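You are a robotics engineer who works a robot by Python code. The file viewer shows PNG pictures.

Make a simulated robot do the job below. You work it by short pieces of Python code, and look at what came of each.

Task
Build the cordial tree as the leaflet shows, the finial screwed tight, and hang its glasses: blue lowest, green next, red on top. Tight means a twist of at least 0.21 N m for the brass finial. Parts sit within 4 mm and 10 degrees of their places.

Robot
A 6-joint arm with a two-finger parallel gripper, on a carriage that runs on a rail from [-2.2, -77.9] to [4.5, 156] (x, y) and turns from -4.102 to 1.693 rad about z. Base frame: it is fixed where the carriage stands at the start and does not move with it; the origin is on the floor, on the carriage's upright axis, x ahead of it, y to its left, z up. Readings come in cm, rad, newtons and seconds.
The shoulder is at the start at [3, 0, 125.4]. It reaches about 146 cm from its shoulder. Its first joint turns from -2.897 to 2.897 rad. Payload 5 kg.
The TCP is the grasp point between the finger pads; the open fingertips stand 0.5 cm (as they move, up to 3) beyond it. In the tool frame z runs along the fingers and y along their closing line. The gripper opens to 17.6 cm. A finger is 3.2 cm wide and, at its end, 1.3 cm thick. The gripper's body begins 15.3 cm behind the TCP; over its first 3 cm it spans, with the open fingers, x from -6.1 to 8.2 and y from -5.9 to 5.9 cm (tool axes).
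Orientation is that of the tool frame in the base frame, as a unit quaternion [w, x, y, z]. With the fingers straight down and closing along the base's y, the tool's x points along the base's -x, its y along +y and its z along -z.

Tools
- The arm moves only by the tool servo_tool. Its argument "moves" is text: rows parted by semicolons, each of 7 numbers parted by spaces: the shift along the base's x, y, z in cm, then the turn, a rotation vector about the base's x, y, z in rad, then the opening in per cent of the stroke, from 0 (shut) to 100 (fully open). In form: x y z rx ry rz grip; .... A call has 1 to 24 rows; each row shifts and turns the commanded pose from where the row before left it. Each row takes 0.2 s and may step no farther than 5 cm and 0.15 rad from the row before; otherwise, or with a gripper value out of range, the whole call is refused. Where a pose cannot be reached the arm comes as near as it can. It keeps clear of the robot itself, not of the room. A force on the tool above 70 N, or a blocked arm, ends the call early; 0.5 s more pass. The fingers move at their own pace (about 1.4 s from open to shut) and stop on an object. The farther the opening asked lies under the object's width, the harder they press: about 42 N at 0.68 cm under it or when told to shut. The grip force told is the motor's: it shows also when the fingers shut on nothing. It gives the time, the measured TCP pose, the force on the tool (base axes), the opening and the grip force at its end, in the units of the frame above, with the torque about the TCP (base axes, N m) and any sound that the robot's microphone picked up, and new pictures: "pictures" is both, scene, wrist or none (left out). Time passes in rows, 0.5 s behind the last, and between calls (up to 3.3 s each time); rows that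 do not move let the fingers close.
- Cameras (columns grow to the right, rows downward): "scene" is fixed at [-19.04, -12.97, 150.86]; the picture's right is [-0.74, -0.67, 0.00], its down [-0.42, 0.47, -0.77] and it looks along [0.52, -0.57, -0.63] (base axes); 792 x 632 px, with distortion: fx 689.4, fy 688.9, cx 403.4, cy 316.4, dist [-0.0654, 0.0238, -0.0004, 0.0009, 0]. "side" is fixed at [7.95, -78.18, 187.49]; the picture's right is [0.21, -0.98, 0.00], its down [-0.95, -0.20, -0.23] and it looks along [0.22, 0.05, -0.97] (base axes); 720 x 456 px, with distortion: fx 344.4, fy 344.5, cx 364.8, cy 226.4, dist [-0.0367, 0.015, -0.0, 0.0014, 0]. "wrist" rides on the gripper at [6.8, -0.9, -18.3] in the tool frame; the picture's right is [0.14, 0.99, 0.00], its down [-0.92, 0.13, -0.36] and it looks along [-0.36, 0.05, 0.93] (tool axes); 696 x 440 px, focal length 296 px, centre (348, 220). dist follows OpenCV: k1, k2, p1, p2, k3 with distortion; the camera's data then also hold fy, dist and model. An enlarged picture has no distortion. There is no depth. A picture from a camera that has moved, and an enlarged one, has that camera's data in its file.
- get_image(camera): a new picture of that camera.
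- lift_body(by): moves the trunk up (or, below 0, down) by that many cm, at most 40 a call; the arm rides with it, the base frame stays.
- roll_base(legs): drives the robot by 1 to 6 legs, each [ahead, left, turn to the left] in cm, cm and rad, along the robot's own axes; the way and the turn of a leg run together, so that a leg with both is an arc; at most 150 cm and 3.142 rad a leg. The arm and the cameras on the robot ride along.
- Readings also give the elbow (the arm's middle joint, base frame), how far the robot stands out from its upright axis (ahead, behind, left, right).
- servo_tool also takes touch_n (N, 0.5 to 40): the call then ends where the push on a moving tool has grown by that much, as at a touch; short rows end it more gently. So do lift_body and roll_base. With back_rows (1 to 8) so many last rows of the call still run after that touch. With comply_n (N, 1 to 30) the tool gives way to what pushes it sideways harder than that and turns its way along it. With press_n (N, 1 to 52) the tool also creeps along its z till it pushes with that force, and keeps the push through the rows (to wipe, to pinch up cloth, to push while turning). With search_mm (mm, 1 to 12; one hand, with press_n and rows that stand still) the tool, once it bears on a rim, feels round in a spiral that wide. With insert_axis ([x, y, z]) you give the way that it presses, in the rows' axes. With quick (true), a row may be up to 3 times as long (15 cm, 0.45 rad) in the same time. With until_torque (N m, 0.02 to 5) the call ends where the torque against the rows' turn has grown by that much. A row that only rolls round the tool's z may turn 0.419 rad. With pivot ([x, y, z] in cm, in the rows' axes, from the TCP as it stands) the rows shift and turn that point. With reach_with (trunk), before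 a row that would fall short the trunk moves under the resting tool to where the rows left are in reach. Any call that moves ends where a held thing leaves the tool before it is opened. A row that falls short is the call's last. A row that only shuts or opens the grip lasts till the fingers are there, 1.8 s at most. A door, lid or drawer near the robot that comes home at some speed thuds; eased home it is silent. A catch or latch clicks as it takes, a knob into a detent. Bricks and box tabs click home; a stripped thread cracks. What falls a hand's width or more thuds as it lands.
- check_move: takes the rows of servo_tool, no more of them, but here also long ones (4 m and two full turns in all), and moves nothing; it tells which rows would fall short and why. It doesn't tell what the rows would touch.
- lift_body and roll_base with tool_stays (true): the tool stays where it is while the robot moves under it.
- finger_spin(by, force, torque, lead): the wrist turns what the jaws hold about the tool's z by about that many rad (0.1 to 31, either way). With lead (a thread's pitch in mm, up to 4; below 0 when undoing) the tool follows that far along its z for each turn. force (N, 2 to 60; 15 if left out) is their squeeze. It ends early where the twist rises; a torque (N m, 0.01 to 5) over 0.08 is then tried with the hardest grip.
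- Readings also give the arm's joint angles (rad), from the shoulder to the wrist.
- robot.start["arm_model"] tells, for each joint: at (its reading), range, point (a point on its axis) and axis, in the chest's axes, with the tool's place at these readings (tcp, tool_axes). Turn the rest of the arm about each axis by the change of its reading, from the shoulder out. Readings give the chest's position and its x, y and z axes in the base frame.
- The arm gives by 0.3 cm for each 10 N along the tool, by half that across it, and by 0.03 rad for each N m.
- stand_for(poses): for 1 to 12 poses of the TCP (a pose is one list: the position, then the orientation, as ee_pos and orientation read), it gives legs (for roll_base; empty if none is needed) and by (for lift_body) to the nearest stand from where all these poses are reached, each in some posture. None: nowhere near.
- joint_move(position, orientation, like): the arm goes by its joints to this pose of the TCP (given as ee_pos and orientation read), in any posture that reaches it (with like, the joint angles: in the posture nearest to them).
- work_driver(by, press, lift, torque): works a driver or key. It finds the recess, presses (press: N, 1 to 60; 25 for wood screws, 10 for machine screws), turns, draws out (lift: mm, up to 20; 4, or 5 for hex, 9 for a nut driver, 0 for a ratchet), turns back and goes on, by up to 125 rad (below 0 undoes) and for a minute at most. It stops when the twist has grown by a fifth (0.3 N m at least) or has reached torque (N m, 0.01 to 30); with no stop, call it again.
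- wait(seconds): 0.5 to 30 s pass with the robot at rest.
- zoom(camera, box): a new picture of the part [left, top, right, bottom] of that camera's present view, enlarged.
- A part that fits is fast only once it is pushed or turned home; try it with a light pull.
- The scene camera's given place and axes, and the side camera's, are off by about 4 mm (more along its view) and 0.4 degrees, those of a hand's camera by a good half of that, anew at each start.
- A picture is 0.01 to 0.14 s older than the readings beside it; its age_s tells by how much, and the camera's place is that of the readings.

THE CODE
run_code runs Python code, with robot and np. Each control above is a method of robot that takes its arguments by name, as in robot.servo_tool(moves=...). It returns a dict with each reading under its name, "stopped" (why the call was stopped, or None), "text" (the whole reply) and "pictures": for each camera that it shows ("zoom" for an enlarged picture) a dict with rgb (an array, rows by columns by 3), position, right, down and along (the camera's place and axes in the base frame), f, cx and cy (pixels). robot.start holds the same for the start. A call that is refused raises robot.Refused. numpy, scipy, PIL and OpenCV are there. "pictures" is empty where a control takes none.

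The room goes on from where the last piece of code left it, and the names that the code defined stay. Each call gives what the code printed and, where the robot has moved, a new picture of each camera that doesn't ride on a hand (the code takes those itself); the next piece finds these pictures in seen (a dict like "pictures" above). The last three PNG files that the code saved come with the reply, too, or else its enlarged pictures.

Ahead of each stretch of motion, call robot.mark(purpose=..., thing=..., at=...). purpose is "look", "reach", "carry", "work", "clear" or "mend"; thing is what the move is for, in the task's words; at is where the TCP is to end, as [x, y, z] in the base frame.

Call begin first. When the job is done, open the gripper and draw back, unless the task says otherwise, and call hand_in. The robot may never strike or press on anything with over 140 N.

Request:
begin()

```text
The code runs in /workdir/runs/start0.
clock: 0.0
ee_pos: [-13.7, -63.34, 111.66]
orientation: [0.0, 0.0, 1.0, 0.0]
force: [-0.7, -0.2, 0.0]
ft_torque: [0.01, 0.0, -0.01]
finger_gap: 17.6
finger_force: 0.2
joint angles: [1.829, 0.489, 0.0, 2.032, 0.0, 0.621, -1.829]
elbow: [-6.01, -33.19, 180.43]
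trunk travel left (down, up): [-22.1, 12.9]
robot x, y, heading: [0.28, 0.01, 0.006]
stands out: [24.7, 24.7, 179.3, 101.3]
chest position: [0.06, 0.05, 125.28]
chest axes: [[1.0, 0.0, 0.0], [0.0, 1.0, 0.0], [0.0, 0.0, 1.0]]
at 0 s; pictures: scene, side
```

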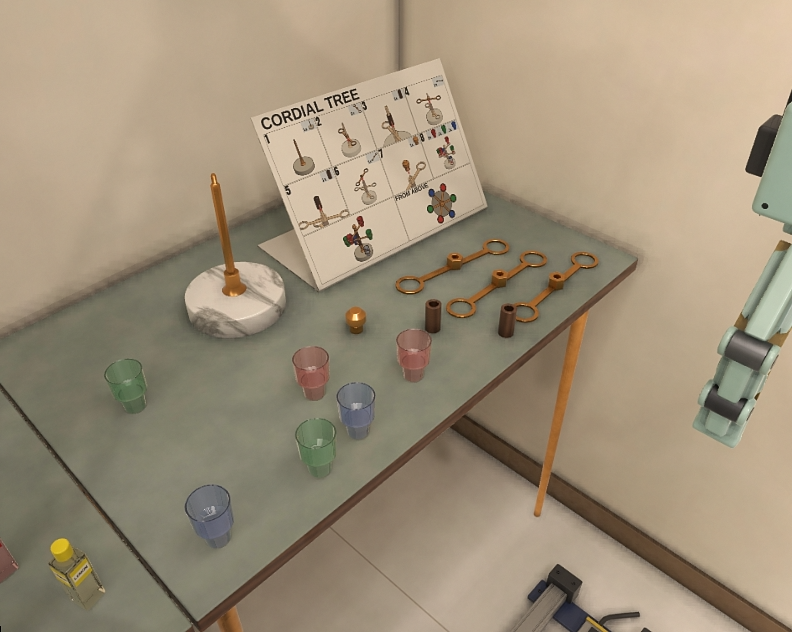

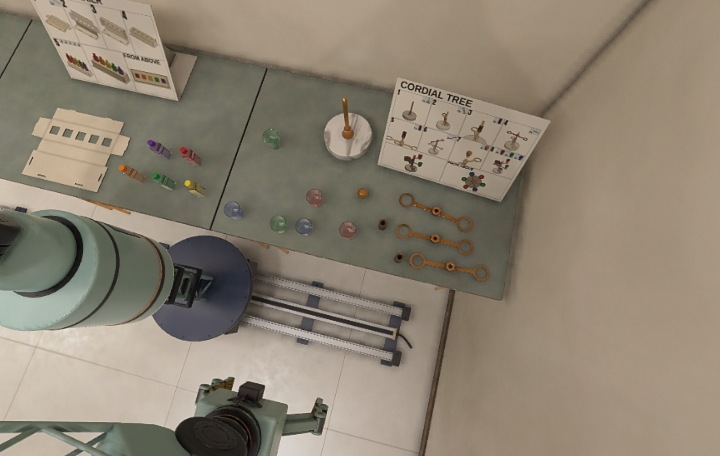

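```python
import json
from PIL import Image
print({k:(v if k not in('pictures',) else list(v.keys())) for k,v in robot.start.items() if k!='text'})
def save(p,name):
    Image.fromarray(p['rgb'].astype('uint8')).save(name)
z=robot.zoom(camera='scene',box=[245,50,495,295]); p=z['pictures']['zoom']; print(p['rgb'].shape,{k:v for k,v in p.items() if k!='rgb'}); save(p,'a.png')
z=robot.zoom(camera='side',box=[370,70,560,205]); p=z['pictures']['zoom']; print(p['rgb'].shape); save(p,'b.png')
```

```text
{'stopped': None, 'clock': 0.0, 'ee_pos': [-13.7, -63.34, 111.66], 'orientation': [0.0, 0.0, 1.0, 0.0], 'force': [-0.7, -0.2, 0.0], 'ft_torque': [0.01, 0.0, -0.01], 'finger_gap': 17.6, 'finger_force': 0.2, 'joint angles': [1.829, 0.489, 0.0, 2.032, 0.0, 0.621, -1.829], 'elbow': [-6.01, -33.19, 180.43], 'trunk travel left (down, up)': [-22.1, 12.9], 'robot x, y, heading': [0.28, 0.01, 0.006], 'stands out': [24.7, 24.7, 179.3, 101.3], 'chest position': [0.06, 0.05, 125.28], 'chest axes': [[1.0, 0.0, 0.0], [0.0, 1.0, 0.0], [0.0, 0.0, 1.0]], 'pictures': ['scene', 'wrist', 'side'], 'arm_model': {'at': [1.82858, 0.48799, 0.0, 2.03226, -0.00017, 0.62116, -1.82858], 'range': [[-2.86234, 2.86234], [-1.46608, 2.05949], [0.0, 0.0], [0.03491, 2.56563], [-2.86234, 2.86234], [-2.00713, 2.00713], [-3.00197, 3.00197]], 'point': [[3.0, 0.0, -17.8], [3.0, 0.0, 0.0], [0.67, -8.84, 17.21], [-5.78, -33.3, 55.27], [-8.95, -45.31, 45.64], [-13.69, -63.31, 19.63], [-13.7, -63.31, 12.63]], 'axis': [[0.0, 0.0, -1.0], [0.9669, -0.255, 0.0], [0.0, 0.0, 0.0], [0.9669, -0.255, 0.0], [-0.1484, -0.5628, -0.8132], [0.967, -0.2549, -0.0001], [-0.0001, -0.0001, -1.0]], 'slides': [False, False, False, False, False, False, False], 'tcp': [-13.7, -63.31, -13.67], 'tool_axes': [[-1.0, -0.0001, 0.0001], [-0.0001, 1.0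, -0.0001], [-0.0001, -0.0001, -1.0]]}}
(632, 792, 3) {'position': array([-19.04, -12.97, 150.86]), 'right': array([-0.7413, -0.6712,  0.    ]), 'down': array([-0.4248,  0.4692, -0.7742]), 'along': array([ 0.5196, -0.5739, -0.633 ]), 'f': 1754.1, 'cx': 482.5, 'cy': 686.8, 'age_s': 0.061}
(456, 720, 3)
at 0 s; pictures: a.png, b.png
```

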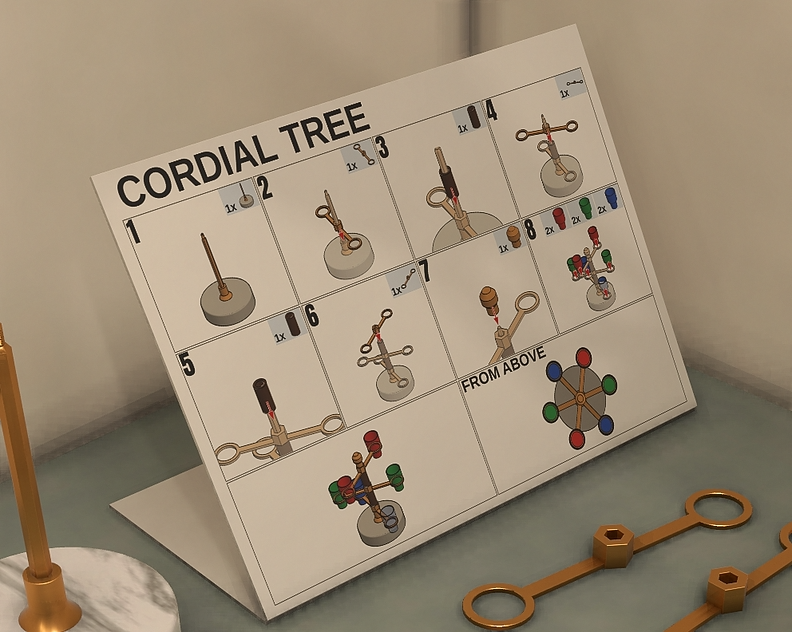

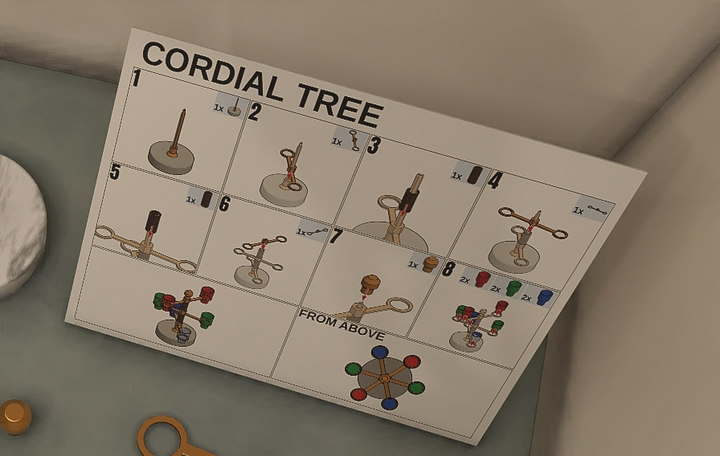

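```python
def zs(cam,box,name):
    z=robot.zoom(camera=cam,box=box); p=z['pictures']['zoom']; save(p,name); return p
zs('scene',[270,100,400,205],'a.png')
zs('scene',[360,70,490,175],'b.png')
zs('scene',[330,165,490,285],'c.png');
```

```text
at 0 s; pictures: a.png, b.png, c.png
```

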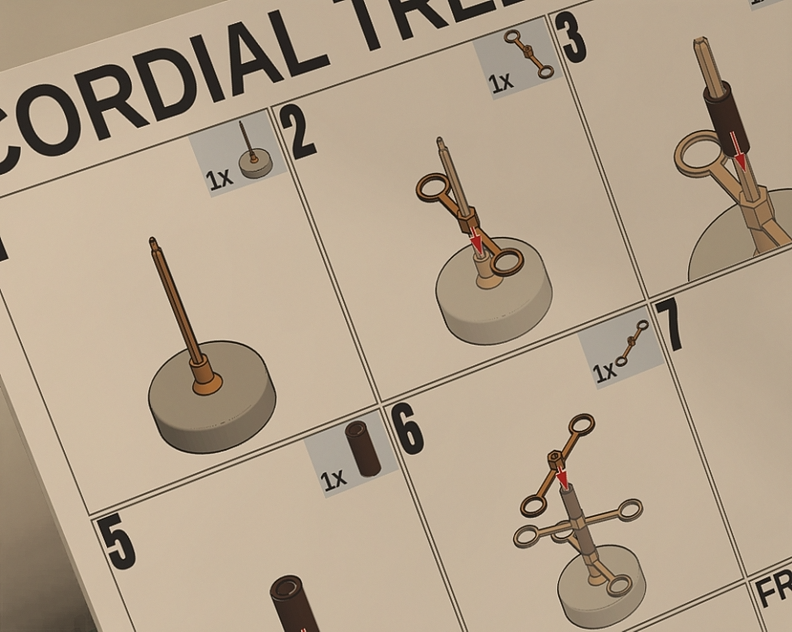

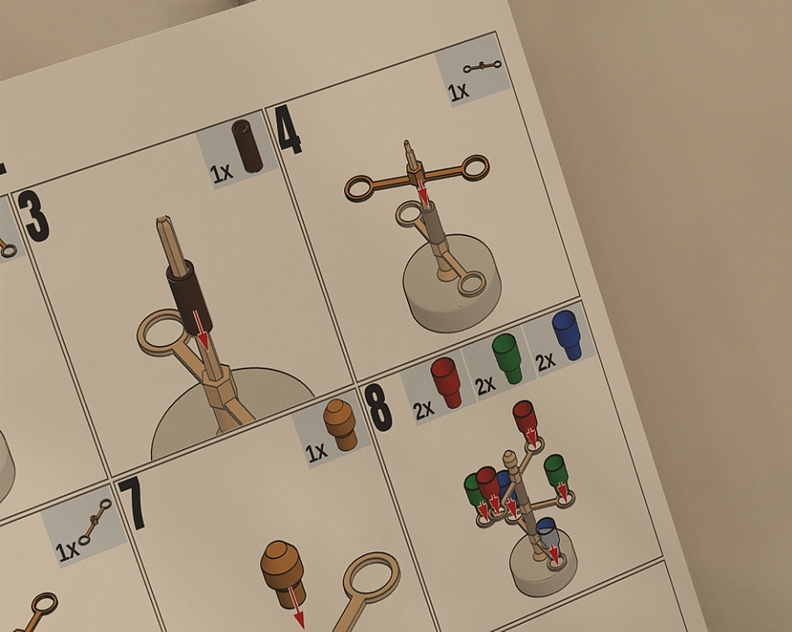

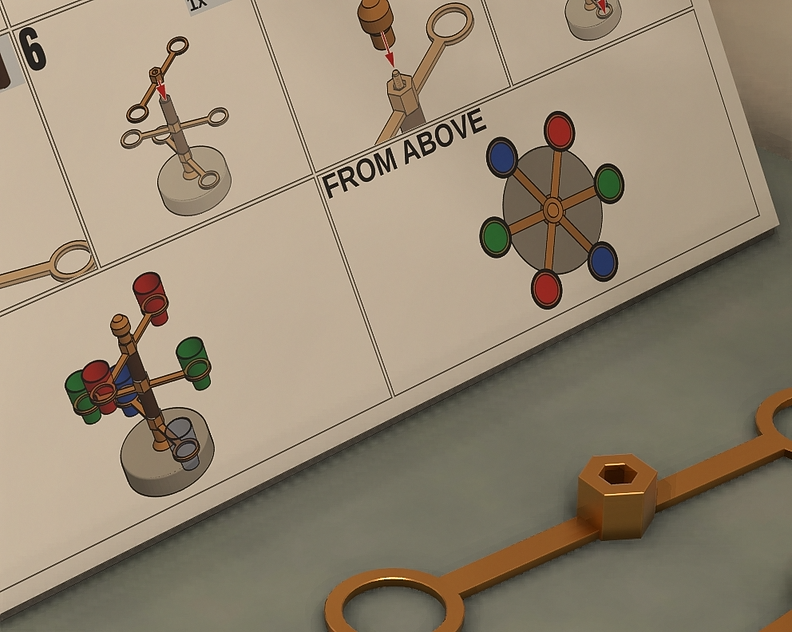

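```python
P={}
P['s_arms']=zs('scene',[385,205,610,345],'a.png')
P['s_post']=zs('scene',[140,160,340,345],'b.png')
P['d_arms']=zs('side',[350,180,500,290],'c.png');
```

```text
at 0 s; pictures: a.png, b.png, c.png
```

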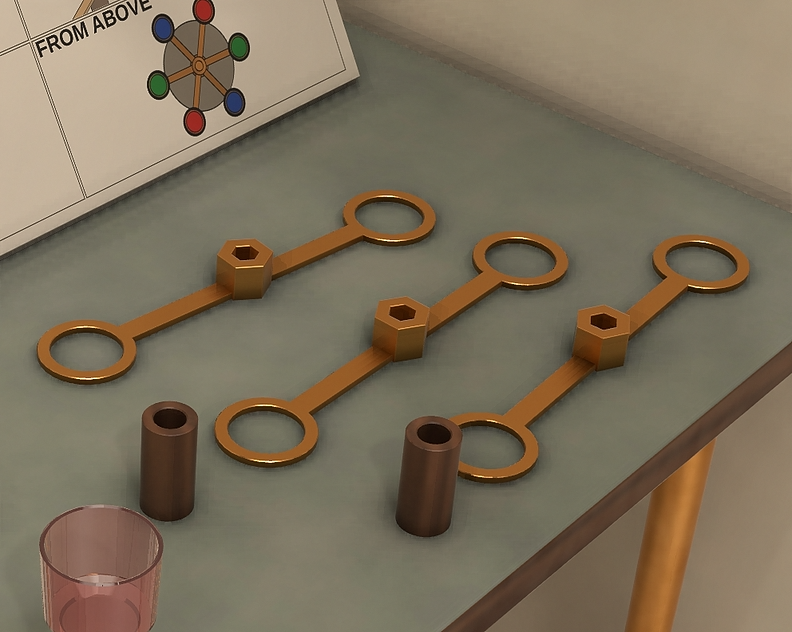

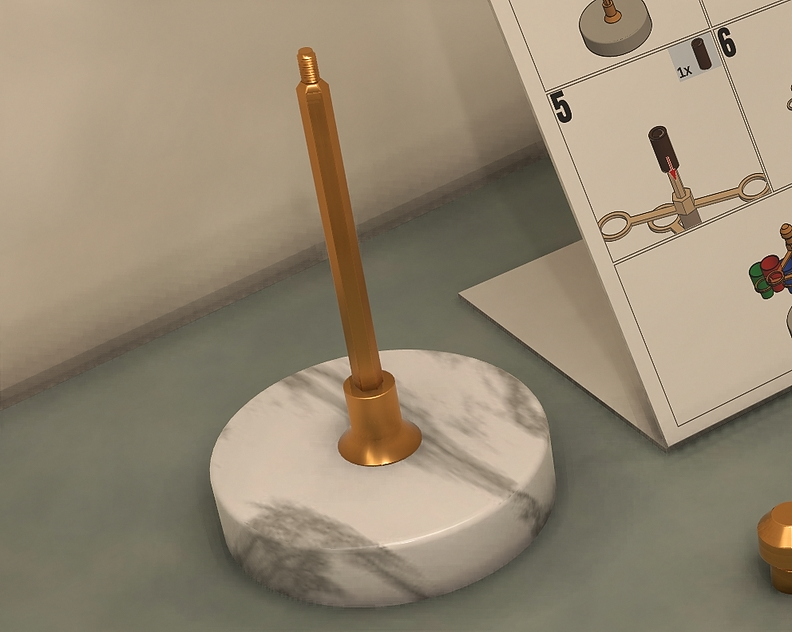

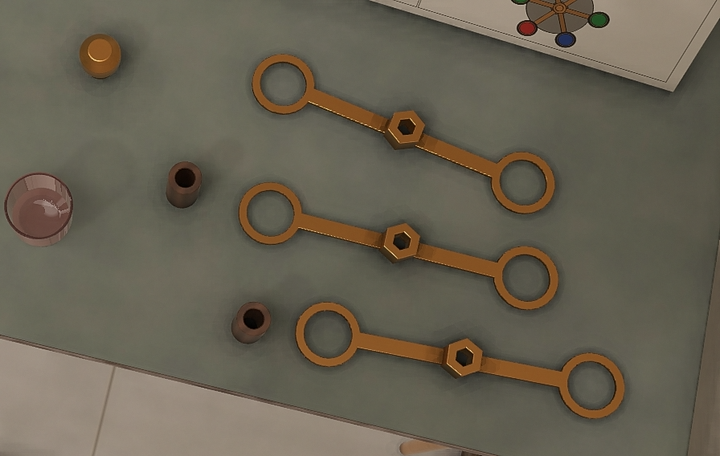

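```python
import cv2
from scipy.spatial.transform import Rotation as Rot
def ray(p,u,v):
    d=np.array(p['along'])+np.array(p['right'])*(u-p['cx'])/p['f']+np.array(p['down'])*(v-p['cy'])/p.get('fy',p['f'])
    return np.array(p['position'],float),d/np.linalg.norm(d)
def proj(p,X):
    d=np.asarray(X,float)-np.array(p['position'])
    z=d@np.array(p['along'])
    return np.stack([p['cx']+p['f']*(d@np.array(p['right']))/z,p['cy']+p.get('fy',p['f'])*(d@np.array(p['down']))/z],-1)
def tri(*obs):
    A=np.zeros((3,3));b=np.zeros(3);rs=[]
    for p,u,v in obs:
        o,d=ray(p,u,v);M=np.eye(3)-np.outer(d,d);A+=M;b+=M@o;rs.append((o,M))
    X=np.linalg.solve(A,b)
    return X.round(2),[round(float(np.linalg.norm(M@(X-o))),2) for o,M in rs]
def onz(p,u,v,z):
    o,d=ray(p,u,v);return o+d*(z-o[2])/d[2]
a=P['s_arms'];d=P['d_arms']
for n,s,t in [('hub1',(245,252),(406,126)),('hub2',(402,312),(402,241)),('hub3',(603,321),(464,356)),('sp1',(169,417),(185,177)),('sp2',(434,433),(254,318)),
 ('r1a',(87,349),(283,83)),('r1b',(390,215),(523,182)),('r2a',(267,429),(270,213)),('r2b',(520,257),(526,277)),('r3a',(487,444),(327,334)),('r3b',(701,262),(592,385))]:
    print(n,tri((a,*s),(d,*t)))
P['d_post']=zs('side',[300,88,400,168],'a.png')
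P['s_top']=zs('scene',[175,160,265,235],'b.png')
P['s_bot']=zs('scene',[185,245,285,320],'c.png');
for k in P: print(k,P[k]['f'])
print({k:v for k,v in robot.start['pictures']['wrist'].items() if k!='rgb'})
```

```text
hub1 (array([ 42.28, -94.34,  81.64]), [0.01, 0.01])
hub2 (array([ 33.28, -95.48,  81.62]), [0.03, 0.03])
hub3 (array([  25.57, -101.4 ,   81.66]), [0.0, 0.0])
sp1 (array([ 33.98, -78.41,  84.67]), [0.02, 0.02])
sp2 (array([ 24.63, -85.38,  84.65]), [0.03, 0.03])
r1a (array([ 44.29, -84.53,  79.93]), [0.03, 0.03])
r1b (array([  40.24, -104.23,   79.93]), [0.02, 0.02])
r2a (array([ 33.69, -85.42,  80.02]), [0.02, 0.02])
r2b (array([  32.85, -105.49,   79.99]), [0.04, 0.04])
r3a (array([ 25.31, -91.34,  80.11]), [0.04, 0.04])
r3b (array([  25.73, -111.54,   79.89]), [0.05, 0.05])
s_arms 2411.5
s_post 2324.9
d_arms 1421.7
d_post 1942.7
s_top 5706.1
s_bot 5382.4
{'position': array([-20.5 , -64.22, 130.08]), 'right': array([-1.384e-01,  9.904e-01,  3.000e-04]), 'down': array([0.9234, 0.1289, 0.3616]), 'along': array([ 0.358 ,  0.0504, -0.9324]), 'f': 295.5, 'cx': 348.0, 'cy': 220.0, 'age_s': 0.024}
at 0 s; pictures: a.png, b.png, c.png
```

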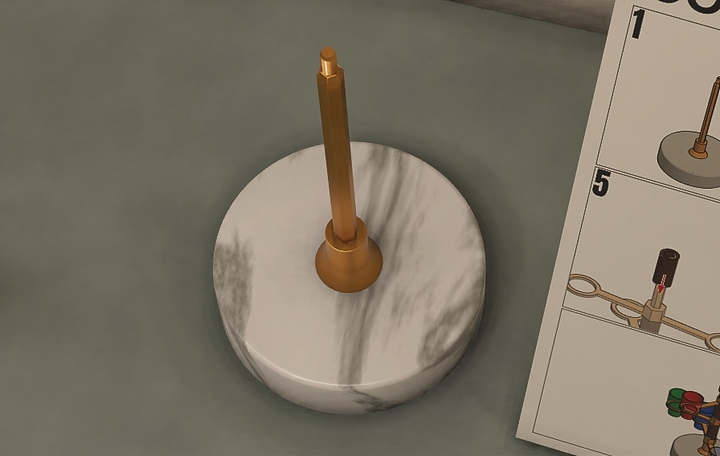

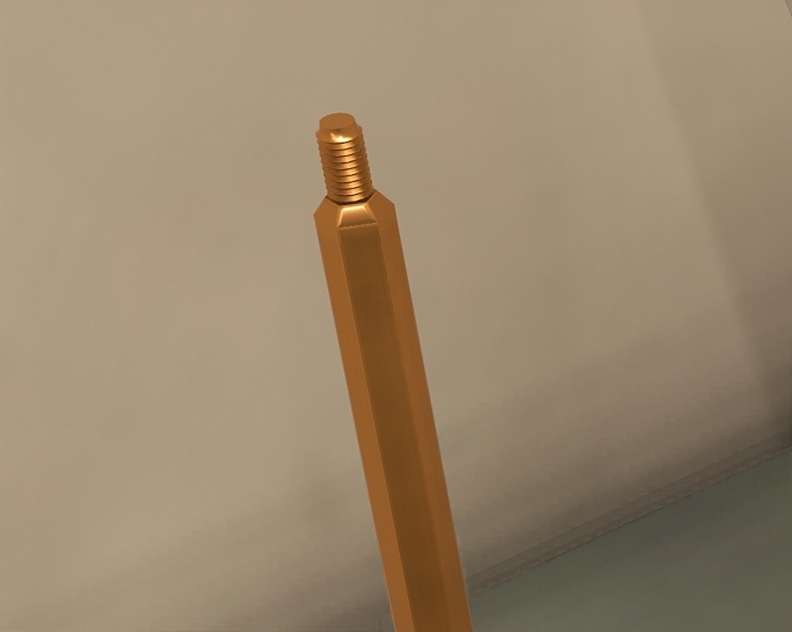

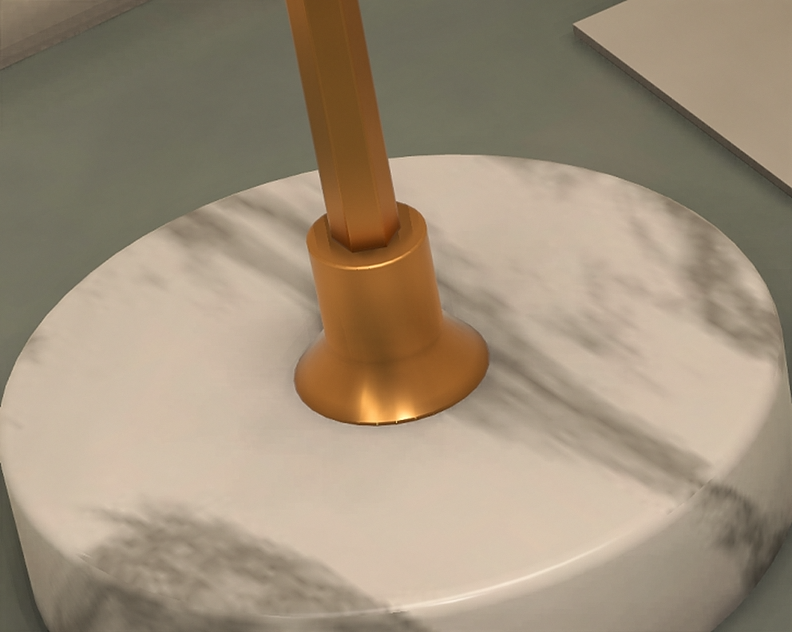

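```python
print('tip',tri((P['s_top'],337,121),(P['d_post'],328,52)))
print('collar',tri((P['s_bot'],366,235),(P['d_post'],345,233)))
print('basetop',tri((P['s_post'],381,449),(P['d_post'],349,263)))
P['s_fin']=zs('scene',[320,290,455,395],'a.png')
P['s_gl']=zs('scene',[270,320,470,490],'b.png')
P['d_gl']=zs('side',[215,120,400,250],'c.png');
w=robot.start['pictures']['wrist']
```

```text
tip (array([ 61.81, -61.07, 104.03]), [0.0, 0.0])
collar (array([ 61.88, -61.01,  86.55]), [0.02, 0.02])
basetop (array([ 62.06, -61.04,  82.62]), [0.09, 0.09])
at 0 s; pictures: a.png, b.png, c.png
```

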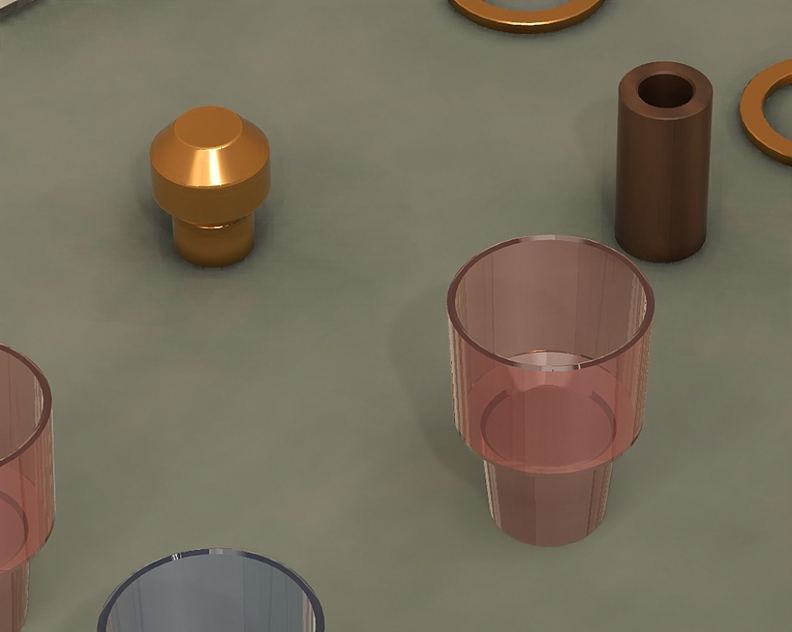

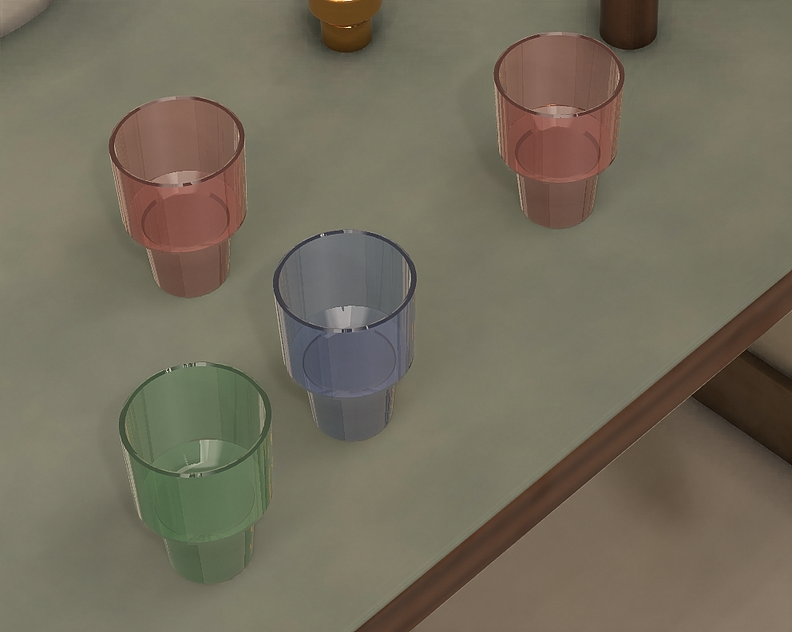

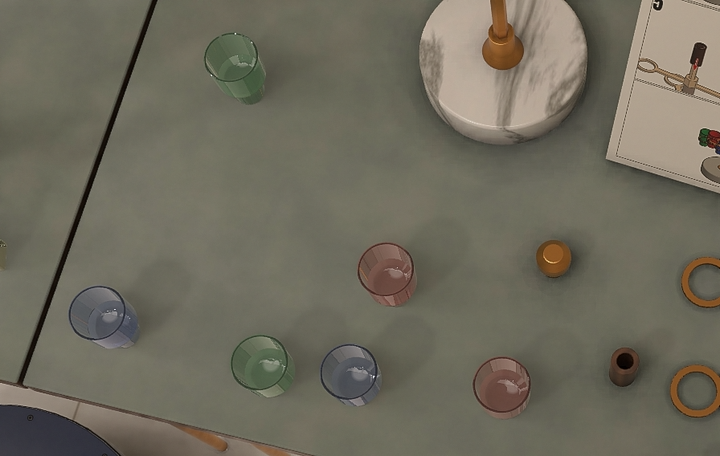

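```python
g=P['d_gl'];s=P['s_gl']
print('fin top',tri((P['s_fin'],208,127),(g,553,253)))
print('red1',tri((s,177,141),(g,386,269)))
print('red2',tri((s,559,74),(g,502,385)))
print('blue1',tri((s,345,280),(g,350,373)))
print('green1',tri((s,195,419),(g,261,364)))
P['s_gl2']=zs('scene',[60,345,300,560],'a.png')
save(robot.get_image(camera='wrist')['pictures']['wrist'],'b.png')
zs('scene',[270,170,400,275],'c.png');
```

```text
fin top (array([ 42.8 , -70.03,  83.59]), [0.05, 0.05])
red1 (array([ 37.35, -56.08,  86.37]), [0.06, 0.06])
red2 (array([ 29.19, -68.42,  86.46]), [0.02, 0.02])
blue1 (array([ 27.56, -55.25,  86.36]), [0.01, 0.01])
green1 (array([ 26.76, -47.45,  86.28]), [0.0, 0.0])
at 0 s; pictures: a.png, b.png, c.png
```

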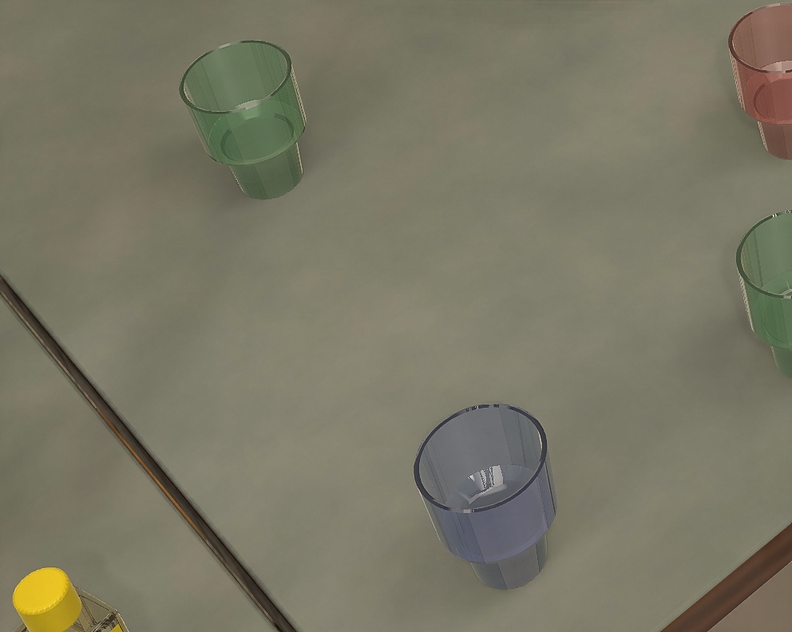

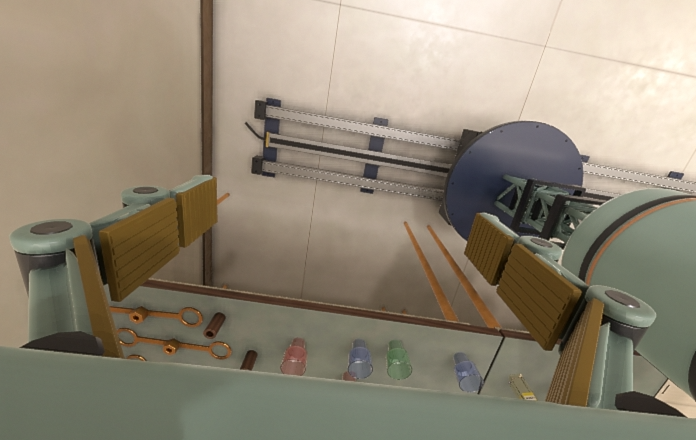

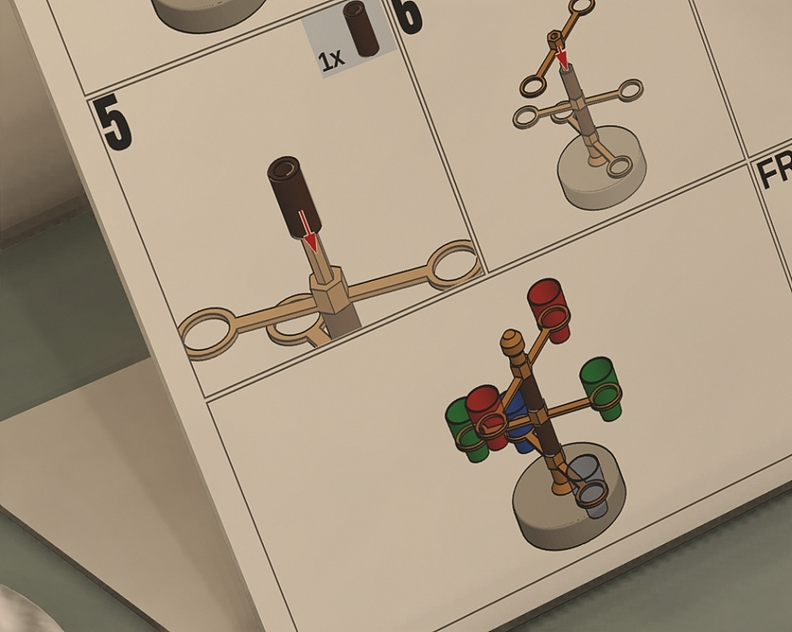

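```python
s2=P['s_gl2']
print('green2',tri((s2,236,77),(g,232,57)))
print('blue2',tri((s2,481,457),(g,97,312)))
# leaflet corners
L1=zs('scene',[245,50,495,295],'a.png');L2=zs('side',[370,70,560,205],'a.png')
for n,s_,t_ in [('TL',(91,177),(132,28)),('TR',(575,24),(648,173)),('BL',(268,619),(65,321)),('BR',(696,407),(474,444))]:
    print(n,tri((L1,*s_),(L2,*t_)))
print('foot',onz(L1,110,505,79.7))
def crop(p,box,k,name=None):
    im=Image.fromarray(p['rgb'].astype('uint8')).crop(box); im=im.resize((im.width*k,im.height*k),Image.BICUBIC)
    if name: im.save(name)
    return im
crop(P['s_top'],(280,100,440,260),5,'a.png')
zs('scene',[560,60,792,460],'b.png')
zs('side',[150,350,340,456],'c.png');
```

```text
green2 (array([ 54.53, -37.13,  86.17]), [0.05, 0.05])
blue2 (array([ 28.21, -32.23,  86.33]), [0.15, 0.15])
TL (array([ 69.39, -74.32, 106.2 ]), [0.04, 0.04])
TR (array([  65.13, -116.48,  106.04]), [0.15, 0.15])
BL (array([ 54.45, -72.75,  80.15]), [0.02, 0.02])
BR (array([  50.1 , -114.55,   80.  ]), [0.0, 0.0])
foot [ 73.78496195 -74.76237968  79.7       ]
at 0 s; pictures: a.png, b.png, c.png
```

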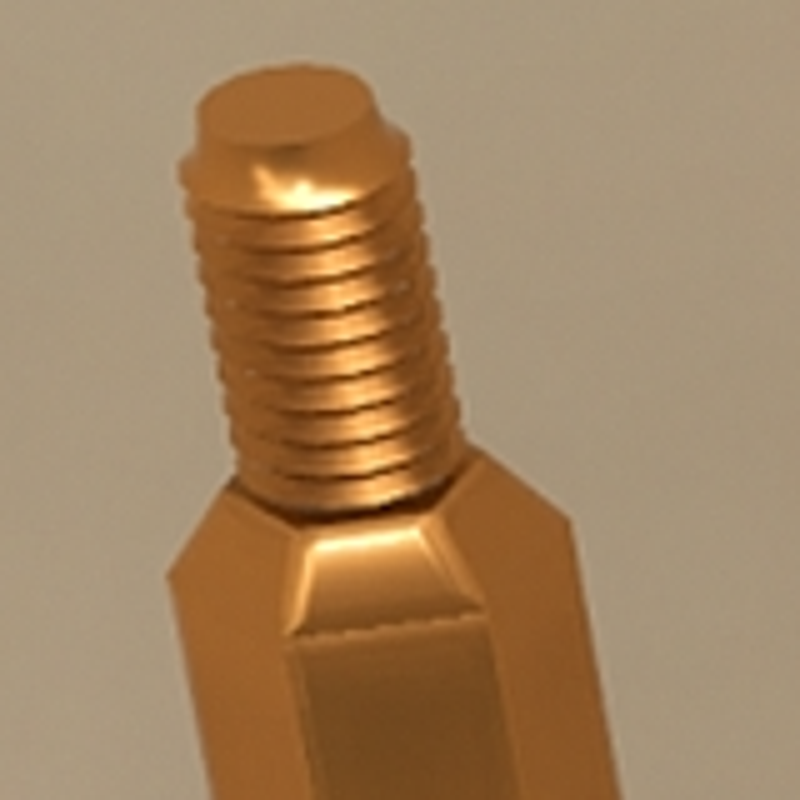

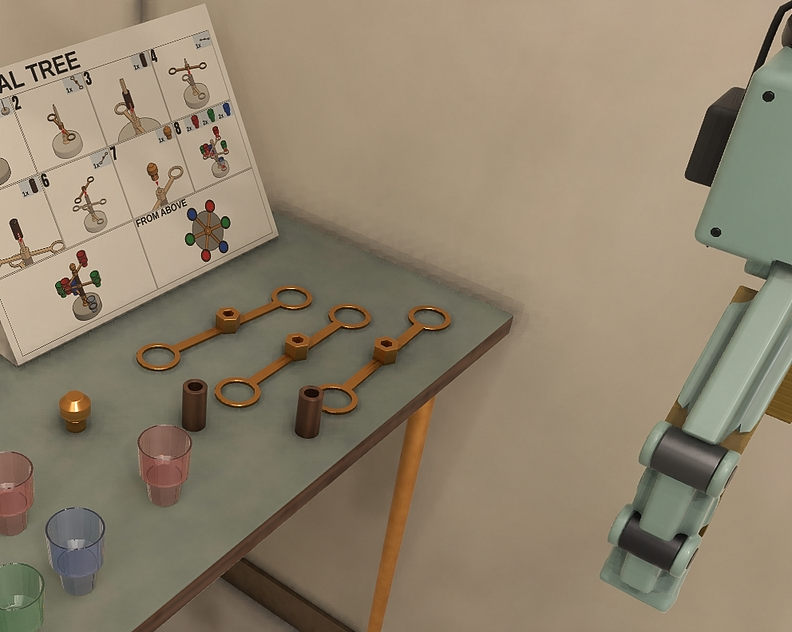

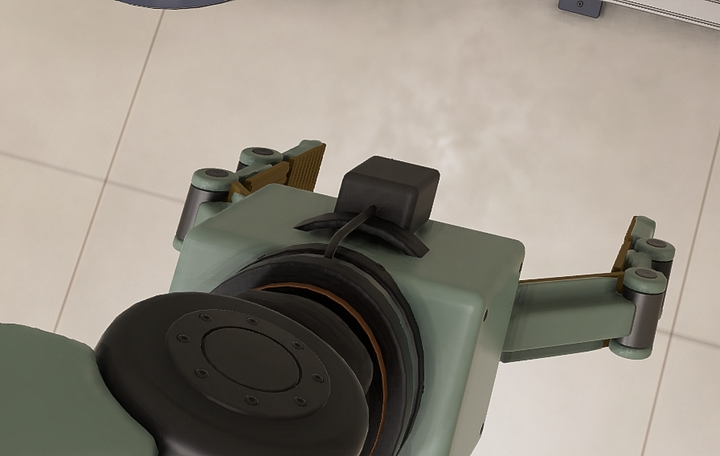

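```python
from scipy.optimize import least_squares
pts=np.array([(313.6,215),(337.4,227.4),(377.4,222.6),(394.4,204)])
def res(x):
    cx,cy,R,th=x; z=102.2
    V=np.array([[cx+R*np.cos(th+k*np.pi/3),cy+R*np.sin(th+k*np.pi/3),z] for k in range(4)])
    return (proj(P['s_top'],V)-pts).ravel()
r=least_squares(res,[61.8,-61,0.7,np.radians(60)]);print(r.x[:3],np.degrees(r.x[3]),r.fun.round(1))
P['s_h1']=zs('scene',[425,238,485,286],'a.png')
P['d_h']=zs('side',[405,195,495,285],'b.png')
P['d_tip']=zs('side',[325,90,375,130],'c.png')
```

```text
[ 62.02002078 -61.19545202   0.69576182] 59.20441575924538 [ 0.3 -0.1 -0.3  0.6  0.  -0.2 -0.1 -0.3]
at 0 s; pictures: a.png, b.png, c.png
```

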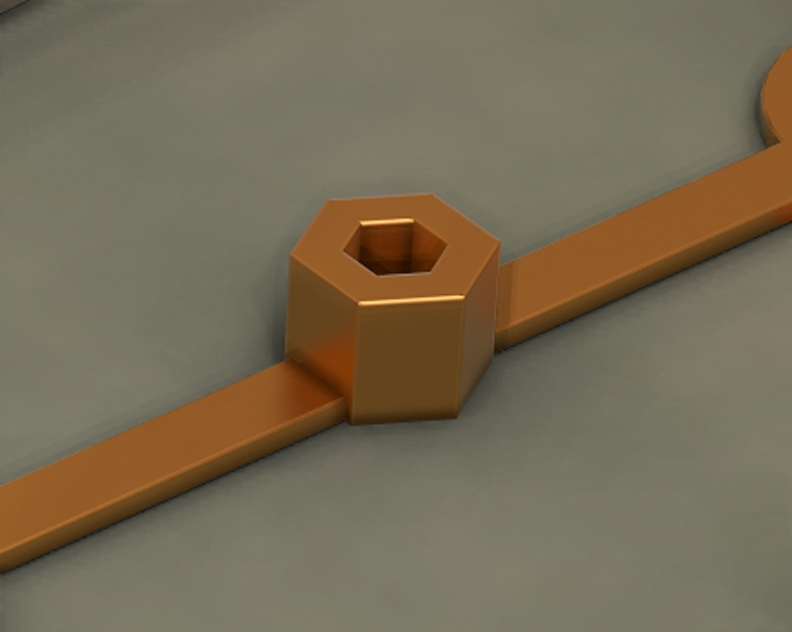

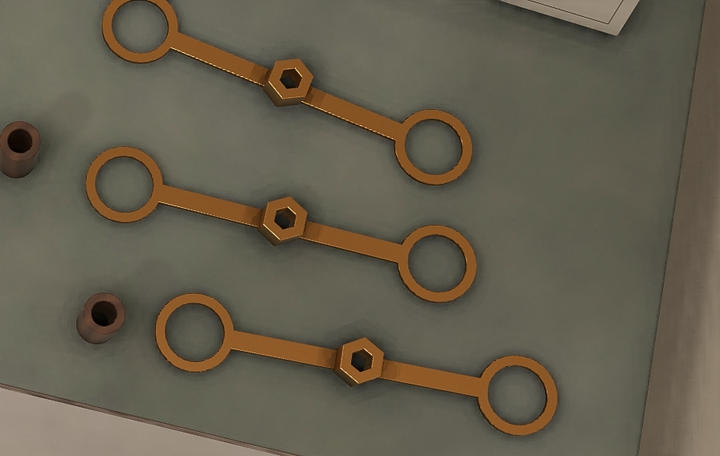

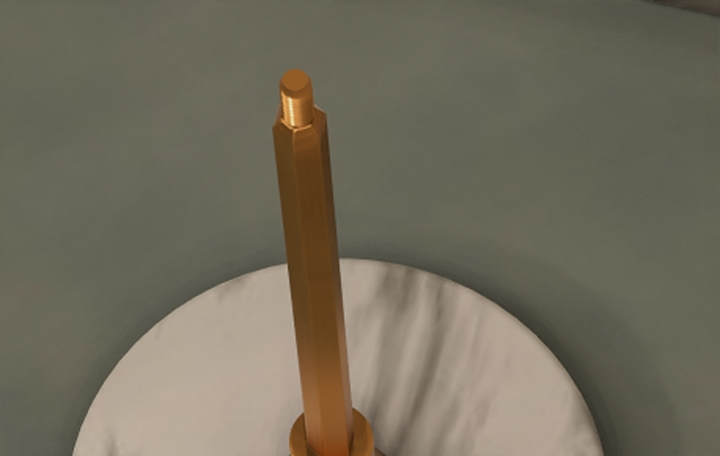

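```python
def fithex(p,pts,z,c0,R0,th0,sg=1):
    pts=np.array(pts,float)
    def res(x):
        V=np.array([[x[0]+x[2]*np.cos(x[3]+sg*k*np.pi/3),x[1]+x[2]*np.sin(x[3]+sg*k*np.pi/3),z] for k in range(len(pts))])
        return (proj(p,V)-pts).ravel()
    r=least_squares(res,[*c0,R0,np.radians(th0)]);return r.x[:3].round(3),np.degrees(r.x[3]).round(1),np.abs(r.fun).max().round(1)
print(fithex(P['s_h1'],[(291,257),(359,304),(464,297),(501,241),(433,194),(329,200)],81.64,(42.3,-94.3),1.5,50))
print(fithex(P['s_h1'],[(344,253),(378,276),(429,273),(448,244),(413,220),(361,223)],81.64,(42.3,-94.3),.7,50))
print('hub bottom',[proj(P['s_h1'],onz(P['s_h1'],359,304,81.64)*[1,1,0]+[0,0,z]).round(0) for z in (79.5,79.6,79.7,79.8,80)])
a=P['s_arms']
print('ring outer',np.linalg.norm(onz(a,215,430,80)-onz(a,318,430,80)),'inner',np.linalg.norm(onz(a,230,429,80)-onz(a,304,429,80)))
f=P['s_fin']
def wid(p,u1,u2,v,X): return abs(u2-u1)*((np.array(X)-p['position'])@p['along'])/p['f']
print('finial',wid(f,150,270,160,[42.8,-70,82.5]),wid(f,173,254,240,[42.8,-70,80]),'spacer',wid(f,619,713,90,[34,-78.4,84.6]),wid(f,638,694,90,[34,-78.4,84.6]))
print('glass',wid(f,447,656,300,[29.2,-68.4,86.4]),wid(f,484,613,460,[29.2,-68.4,82.5]),wid(f,492,605,520,[29.2,-68.4,79.7]))
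for z in (79.6,81,81.5,82,82.5,82.7,83.6): print(z,proj(f,[42.8,-70.03,z]).round(0),proj(f,[29.19,-68.42,z]).round(0))
w=robot.get_image(camera='wrist')['pictures']['wrist']
T0=np.array([-13.7,-63.34,111.66])
for sgn,pp in ((-1,[(177,194),(217,177),(216,228),(180,247)]),(1,[(516,238),(477,213),(466,262),(499,287)])):
    for u,v in pp:
        o,d=ray(w,u,v);X=o+d*(T0[1]+sgn*8.8-o[1])/d[1];print(sgn,((X-T0)*[-1,1,-1]).round(2))
print(robot.check_move(moves="39.3 -38.1 -28 0 0 0.02 25; 0 0 10 0 0 0 25; 36.3 40.3 16 0 0 1.0 25; 0 0 -20 0 0 0 25")['text'])
```

```text
(array([ 42.215, -94.28 ,   1.435]), np.float64(48.6), np.float64(1.7))
(array([ 42.228, -94.283,   0.717]), np.float64(49.3), np.float64(1.3))
hub bottom [array([352., 435.]), array([352., 429.]), array([353., 423.]), array([353., 417.]), array([354., 405.])]
ring outer 4.859779533390969 inner 3.4932928639557246
finial 3.215785313870784 2.202421957572303 spacer 2.4938488399296177 1.4856971812346658
glass 5.059381886198608 3.201699404971376 2.854224156278655
79.6 [213. 241.] [547. 506.]
81 [210. 201.] [548. 465.]
81.5 [210. 187.] [548. 451.]
82 [209. 173.] [548. 436.]
82.5 [208. 158.] [548. 421.]
82.7 [208. 153.] [549. 415.]
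83.6 [206. 126.] [549. 389.]
-1 [ 1.51 -8.8  -4.12]
-1 [ 1.26 -8.8   0.73]
-1 [-2.27 -8.8   0.39]
-1 [-1.44 -8.8  -4.2 ]
1 [ 1.57  8.8  -4.24]
1 [1.24 8.8  0.57]
1 [-2.25  8.8  -0.05]
1 [-1.41  8.8  -4.37]
every row is in reach
at 0 s; pictures: scene, side
```

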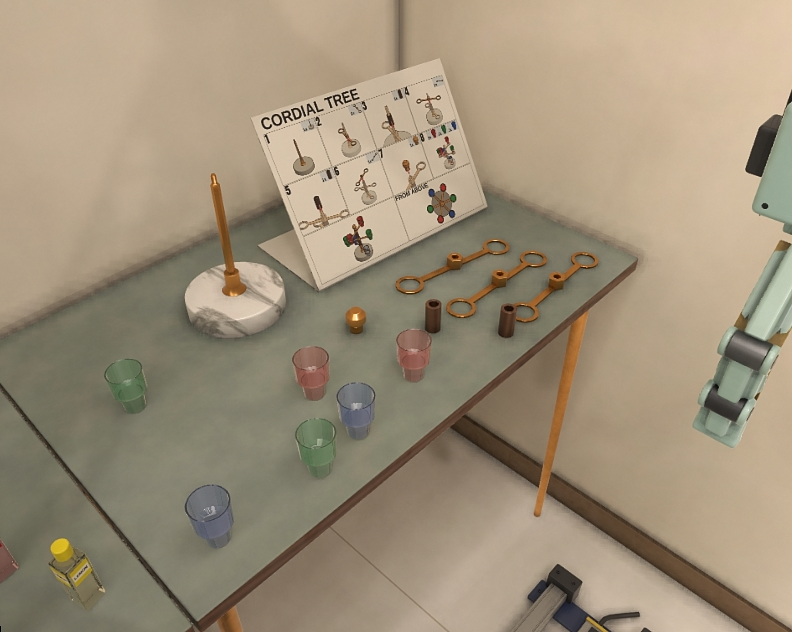

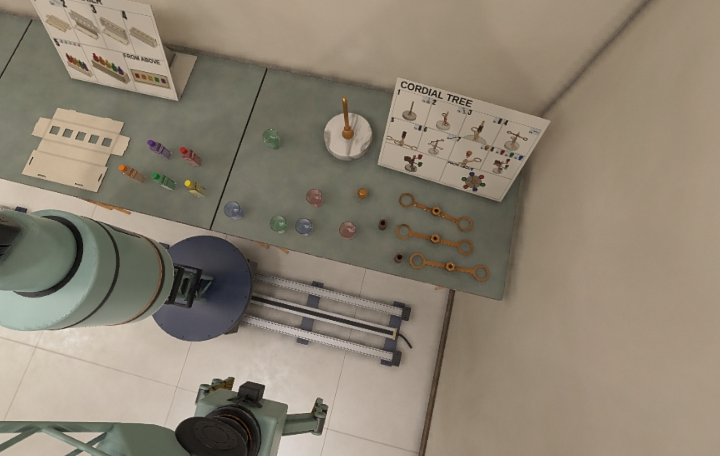

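```python
R0=Rot.from_quat([0,1,0,0])
def rot_of(r):
    q=r['orientation'];return Rot.from_quat([q[1],q[2],q[3],q[0]])
def yaw_of(r):
    y=rot_of(r).apply([0,1,0]);return np.degrees(np.arctan2(-y[0],y[1]))
S={'r':robot.start,'g':100.0}
def show(r):
    print('pos',r['ee_pos'],'yaw %.2f'%yaw_of(r),'z-axis',rot_of(r).apply([0,0,1]).round(4),'F',r['force'],'T',r['ft_torque'],'gap',r['finger_gap'],r['finger_force'],'stopped',r['stopped'],'t',r['clock'])
def pct(gap): return float(np.clip(gap/17.6*100,0,100))
def rounded(W,rad):
    W=[np.array(w,float) for w in W];out=[W[0]]
    for i in range(1,len(W)-1):
        a,b,c=W[i-1:i+2];rr=rad[i-1] if np.ndim(rad) else rad
        la,lc=np.linalg.norm(a-b),np.linalg.norm(c-b)
        da=min(rr,la*(1 if i==1 else .5));dc=min(rr,lc*(1 if i==len(W)-2 else .5))
        p0=b+(a-b)/la*da;p2=b+(c-b)/lc*dc
        out+=[(1-t)**2*p0+2*t*(1-t)*b+t*t*p2 for t in np.linspace(0,1,25)]
    out.append(W[-1]);return np.array(out)
def plan(W,yaw=None,gap=None,rad=6,v=4.4,yw=(0,1),gw=(0,1),n=None,start=None,ramp=3):
    r=S['r'];p0=np.array(r['ee_pos']) if start is None else np.array(start);Rc=rot_of(r);y0=yaw_of(r)
    C=rounded([p0]+list(W),rad);s=np.r_[0,np.cumsum(np.linalg.norm(np.diff(C,axis=0),axis=1))];L=s[-1]
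    dy=0 if yaw is None else np.radians(yaw-y0)
    g0=S['g'];g1=g0 if gap is None else pct(gap)
    N=n or 1
    while True:
        wv=np.array([min(1,(k+1)/(ramp+.5),(N-k)/(ramp+.5)) for k in range(N)]);u=np.r_[0,np.cumsum(wv)]/wv.sum()
        fy=np.clip((u-yw[0])/(yw[1]-yw[0]),0,1)
        if L*np.diff(u).max()<=v and abs(dy)*np.diff(fy).max()<=0.14: break
        N+=1
    X=np.stack([np.interp(u*L,s,C[:,k]) for k in range(3)],1)
    fg=np.clip((u-gw[0])/(gw[1]-gw[0]),0,1)
    # take out any lean along the way
    lean=(Rot.from_euler('z',np.radians(y0))*R0*Rc.inv()).as_rotvec() if yaw is not None else np.zeros(3)
    if np.linalg.norm(lean)<0.004: lean=np.zeros(3)
    Rs=[Rot.from_euler('z',dy*fy[k])*Rot.from_rotvec(lean*u[k]) for k in range(N+1)]
    return [[*(X[k+1]-X[k]),*(Rs[k+1]*Rs[k].inv()).as_rotvec(),g0+(g1-g0)*fg[k+1]] for k in range(N)]
def txt(rows): return '; '.join(' '.join('%.4f'%x for x in row) for row in rows)
def run(rows,**kw):
    for i in range(0,len(rows),24):
        r=robot.servo_tool(moves=txt(rows[i:i+24]),**kw);S['r']=r;S['g']=rows[i:i+24][-1][6]
        if r['stopped']: break
    show(r);return r
def go(W,yaw=None,gap=None,kw={},**k):
    rows=plan(W,yaw,gap,**k);print(len(rows),'rows');return run(rows,**kw)
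def wrist(name=None):
    p=robot.get_image(camera='wrist')['pictures']['wrist']
    if name: save(p,name)
    return p
robot.mark(purpose='reach',thing='first arm (for the blue glasses)',at=[25.57,-101.4,83.4])
r=go([[25.57,-101.4,100],[25.57,-101.4,90]],yaw=1.2,gap=4.4,rad=10,gw=(0,.7),kw={'pictures':'wrist'})
print(r['text'])
save(r['pictures']['wrist'],'a.png')
```

```text
17 rows
pos [25.29, -101.28, 90.32] yaw 1.03 z-axis [-0.     0.004 -1.   ] F [0.5, 0.4, -0.1] T [-0.01, 0.0, 0.0] gap 4.35 0.1 stopped None t 3.9
clock: 3.9
ee_pos: [25.29, -101.28, 90.32]
orientation: [0.0, -0.009, 1.0, 0.002]
force: [0.5, 0.4, -0.1]
ft_torque: [-0.01, 0.0, 0.0]
finger_gap: 4.35
finger_force: 0.1
joint angles: [1.354, 1.189, 0.0, 0.958, 0.002, 0.998, -1.372]
elbow: [16.47, -60.44, 145.36]
joints allow a turn about the tool's z of: [4.363, -1.571]
trunk travel left (down, up): [-22.1, 12.9]
robot x, y, heading: [0.28, 0.01, 0.006]
stands out: [31.5, 24.7, 179.3, 107.6]
chest position: [0.06, 0.07, 125.28]
chest axes: [[1.0, 0.0, 0.0], [0.0, 1.0, -0.0001], [0.0, 0.0001, 1.0]]
at 4 s; pictures: scene, side, a.png
```

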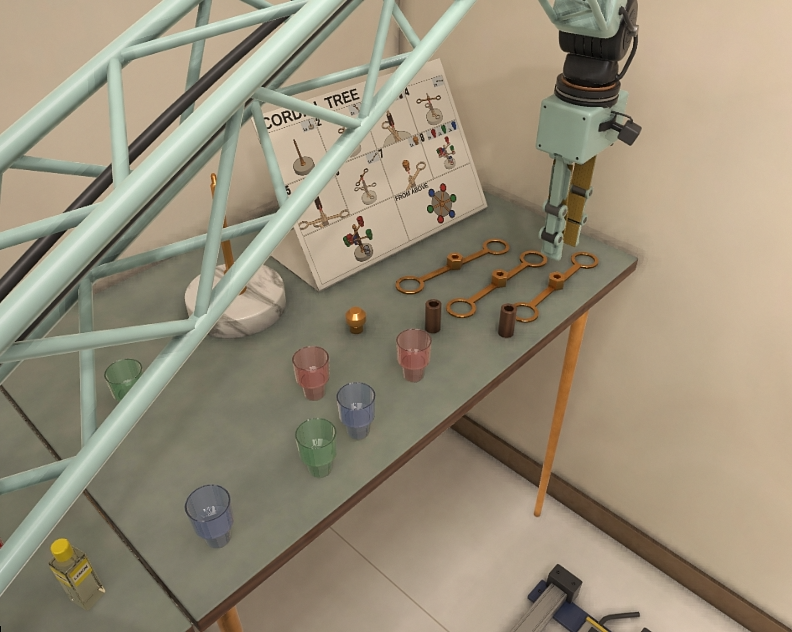

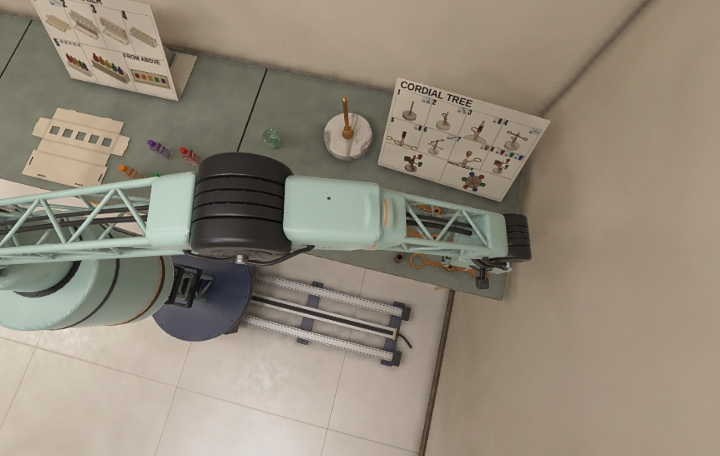

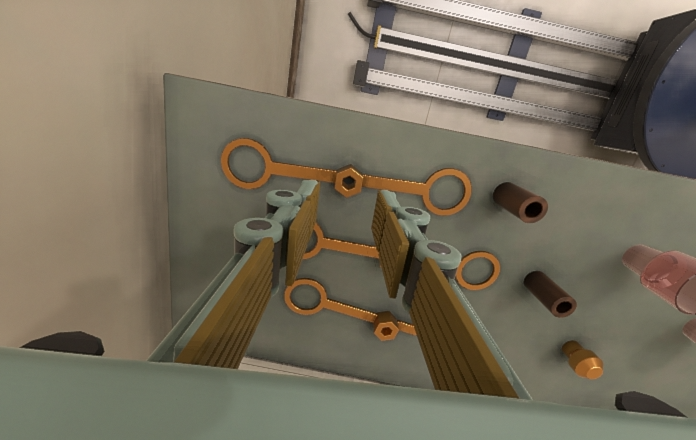

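```python
z=robot.get_image(camera='wrist');print(z['text'])
W1=z['pictures']['wrist'];print({k:v for k,v in W1.items() if k!='rgb'})
P['w1a']=zs('wrist',[210,110,480,280],'a.png')
P['s1f']=zs('scene',[505,185,625,290],'b.png')
P['w1b']=zs('wrist',[440,160,696,400],'c.png')
```

```text
taken
{'position': array([  18.65, -102.34,  108.59]), 'right': array([-0.1557,  0.9878,  0.0048]), 'down': array([0.9205, 0.1433, 0.3635]), 'along': array([ 0.3585,  0.0611, -0.9316]), 'f': 295.5, 'cx': 348.0, 'cy': 220.0, 'age_s': 0.035}
at 4 s; pictures: a.png, b.png, c.png
```

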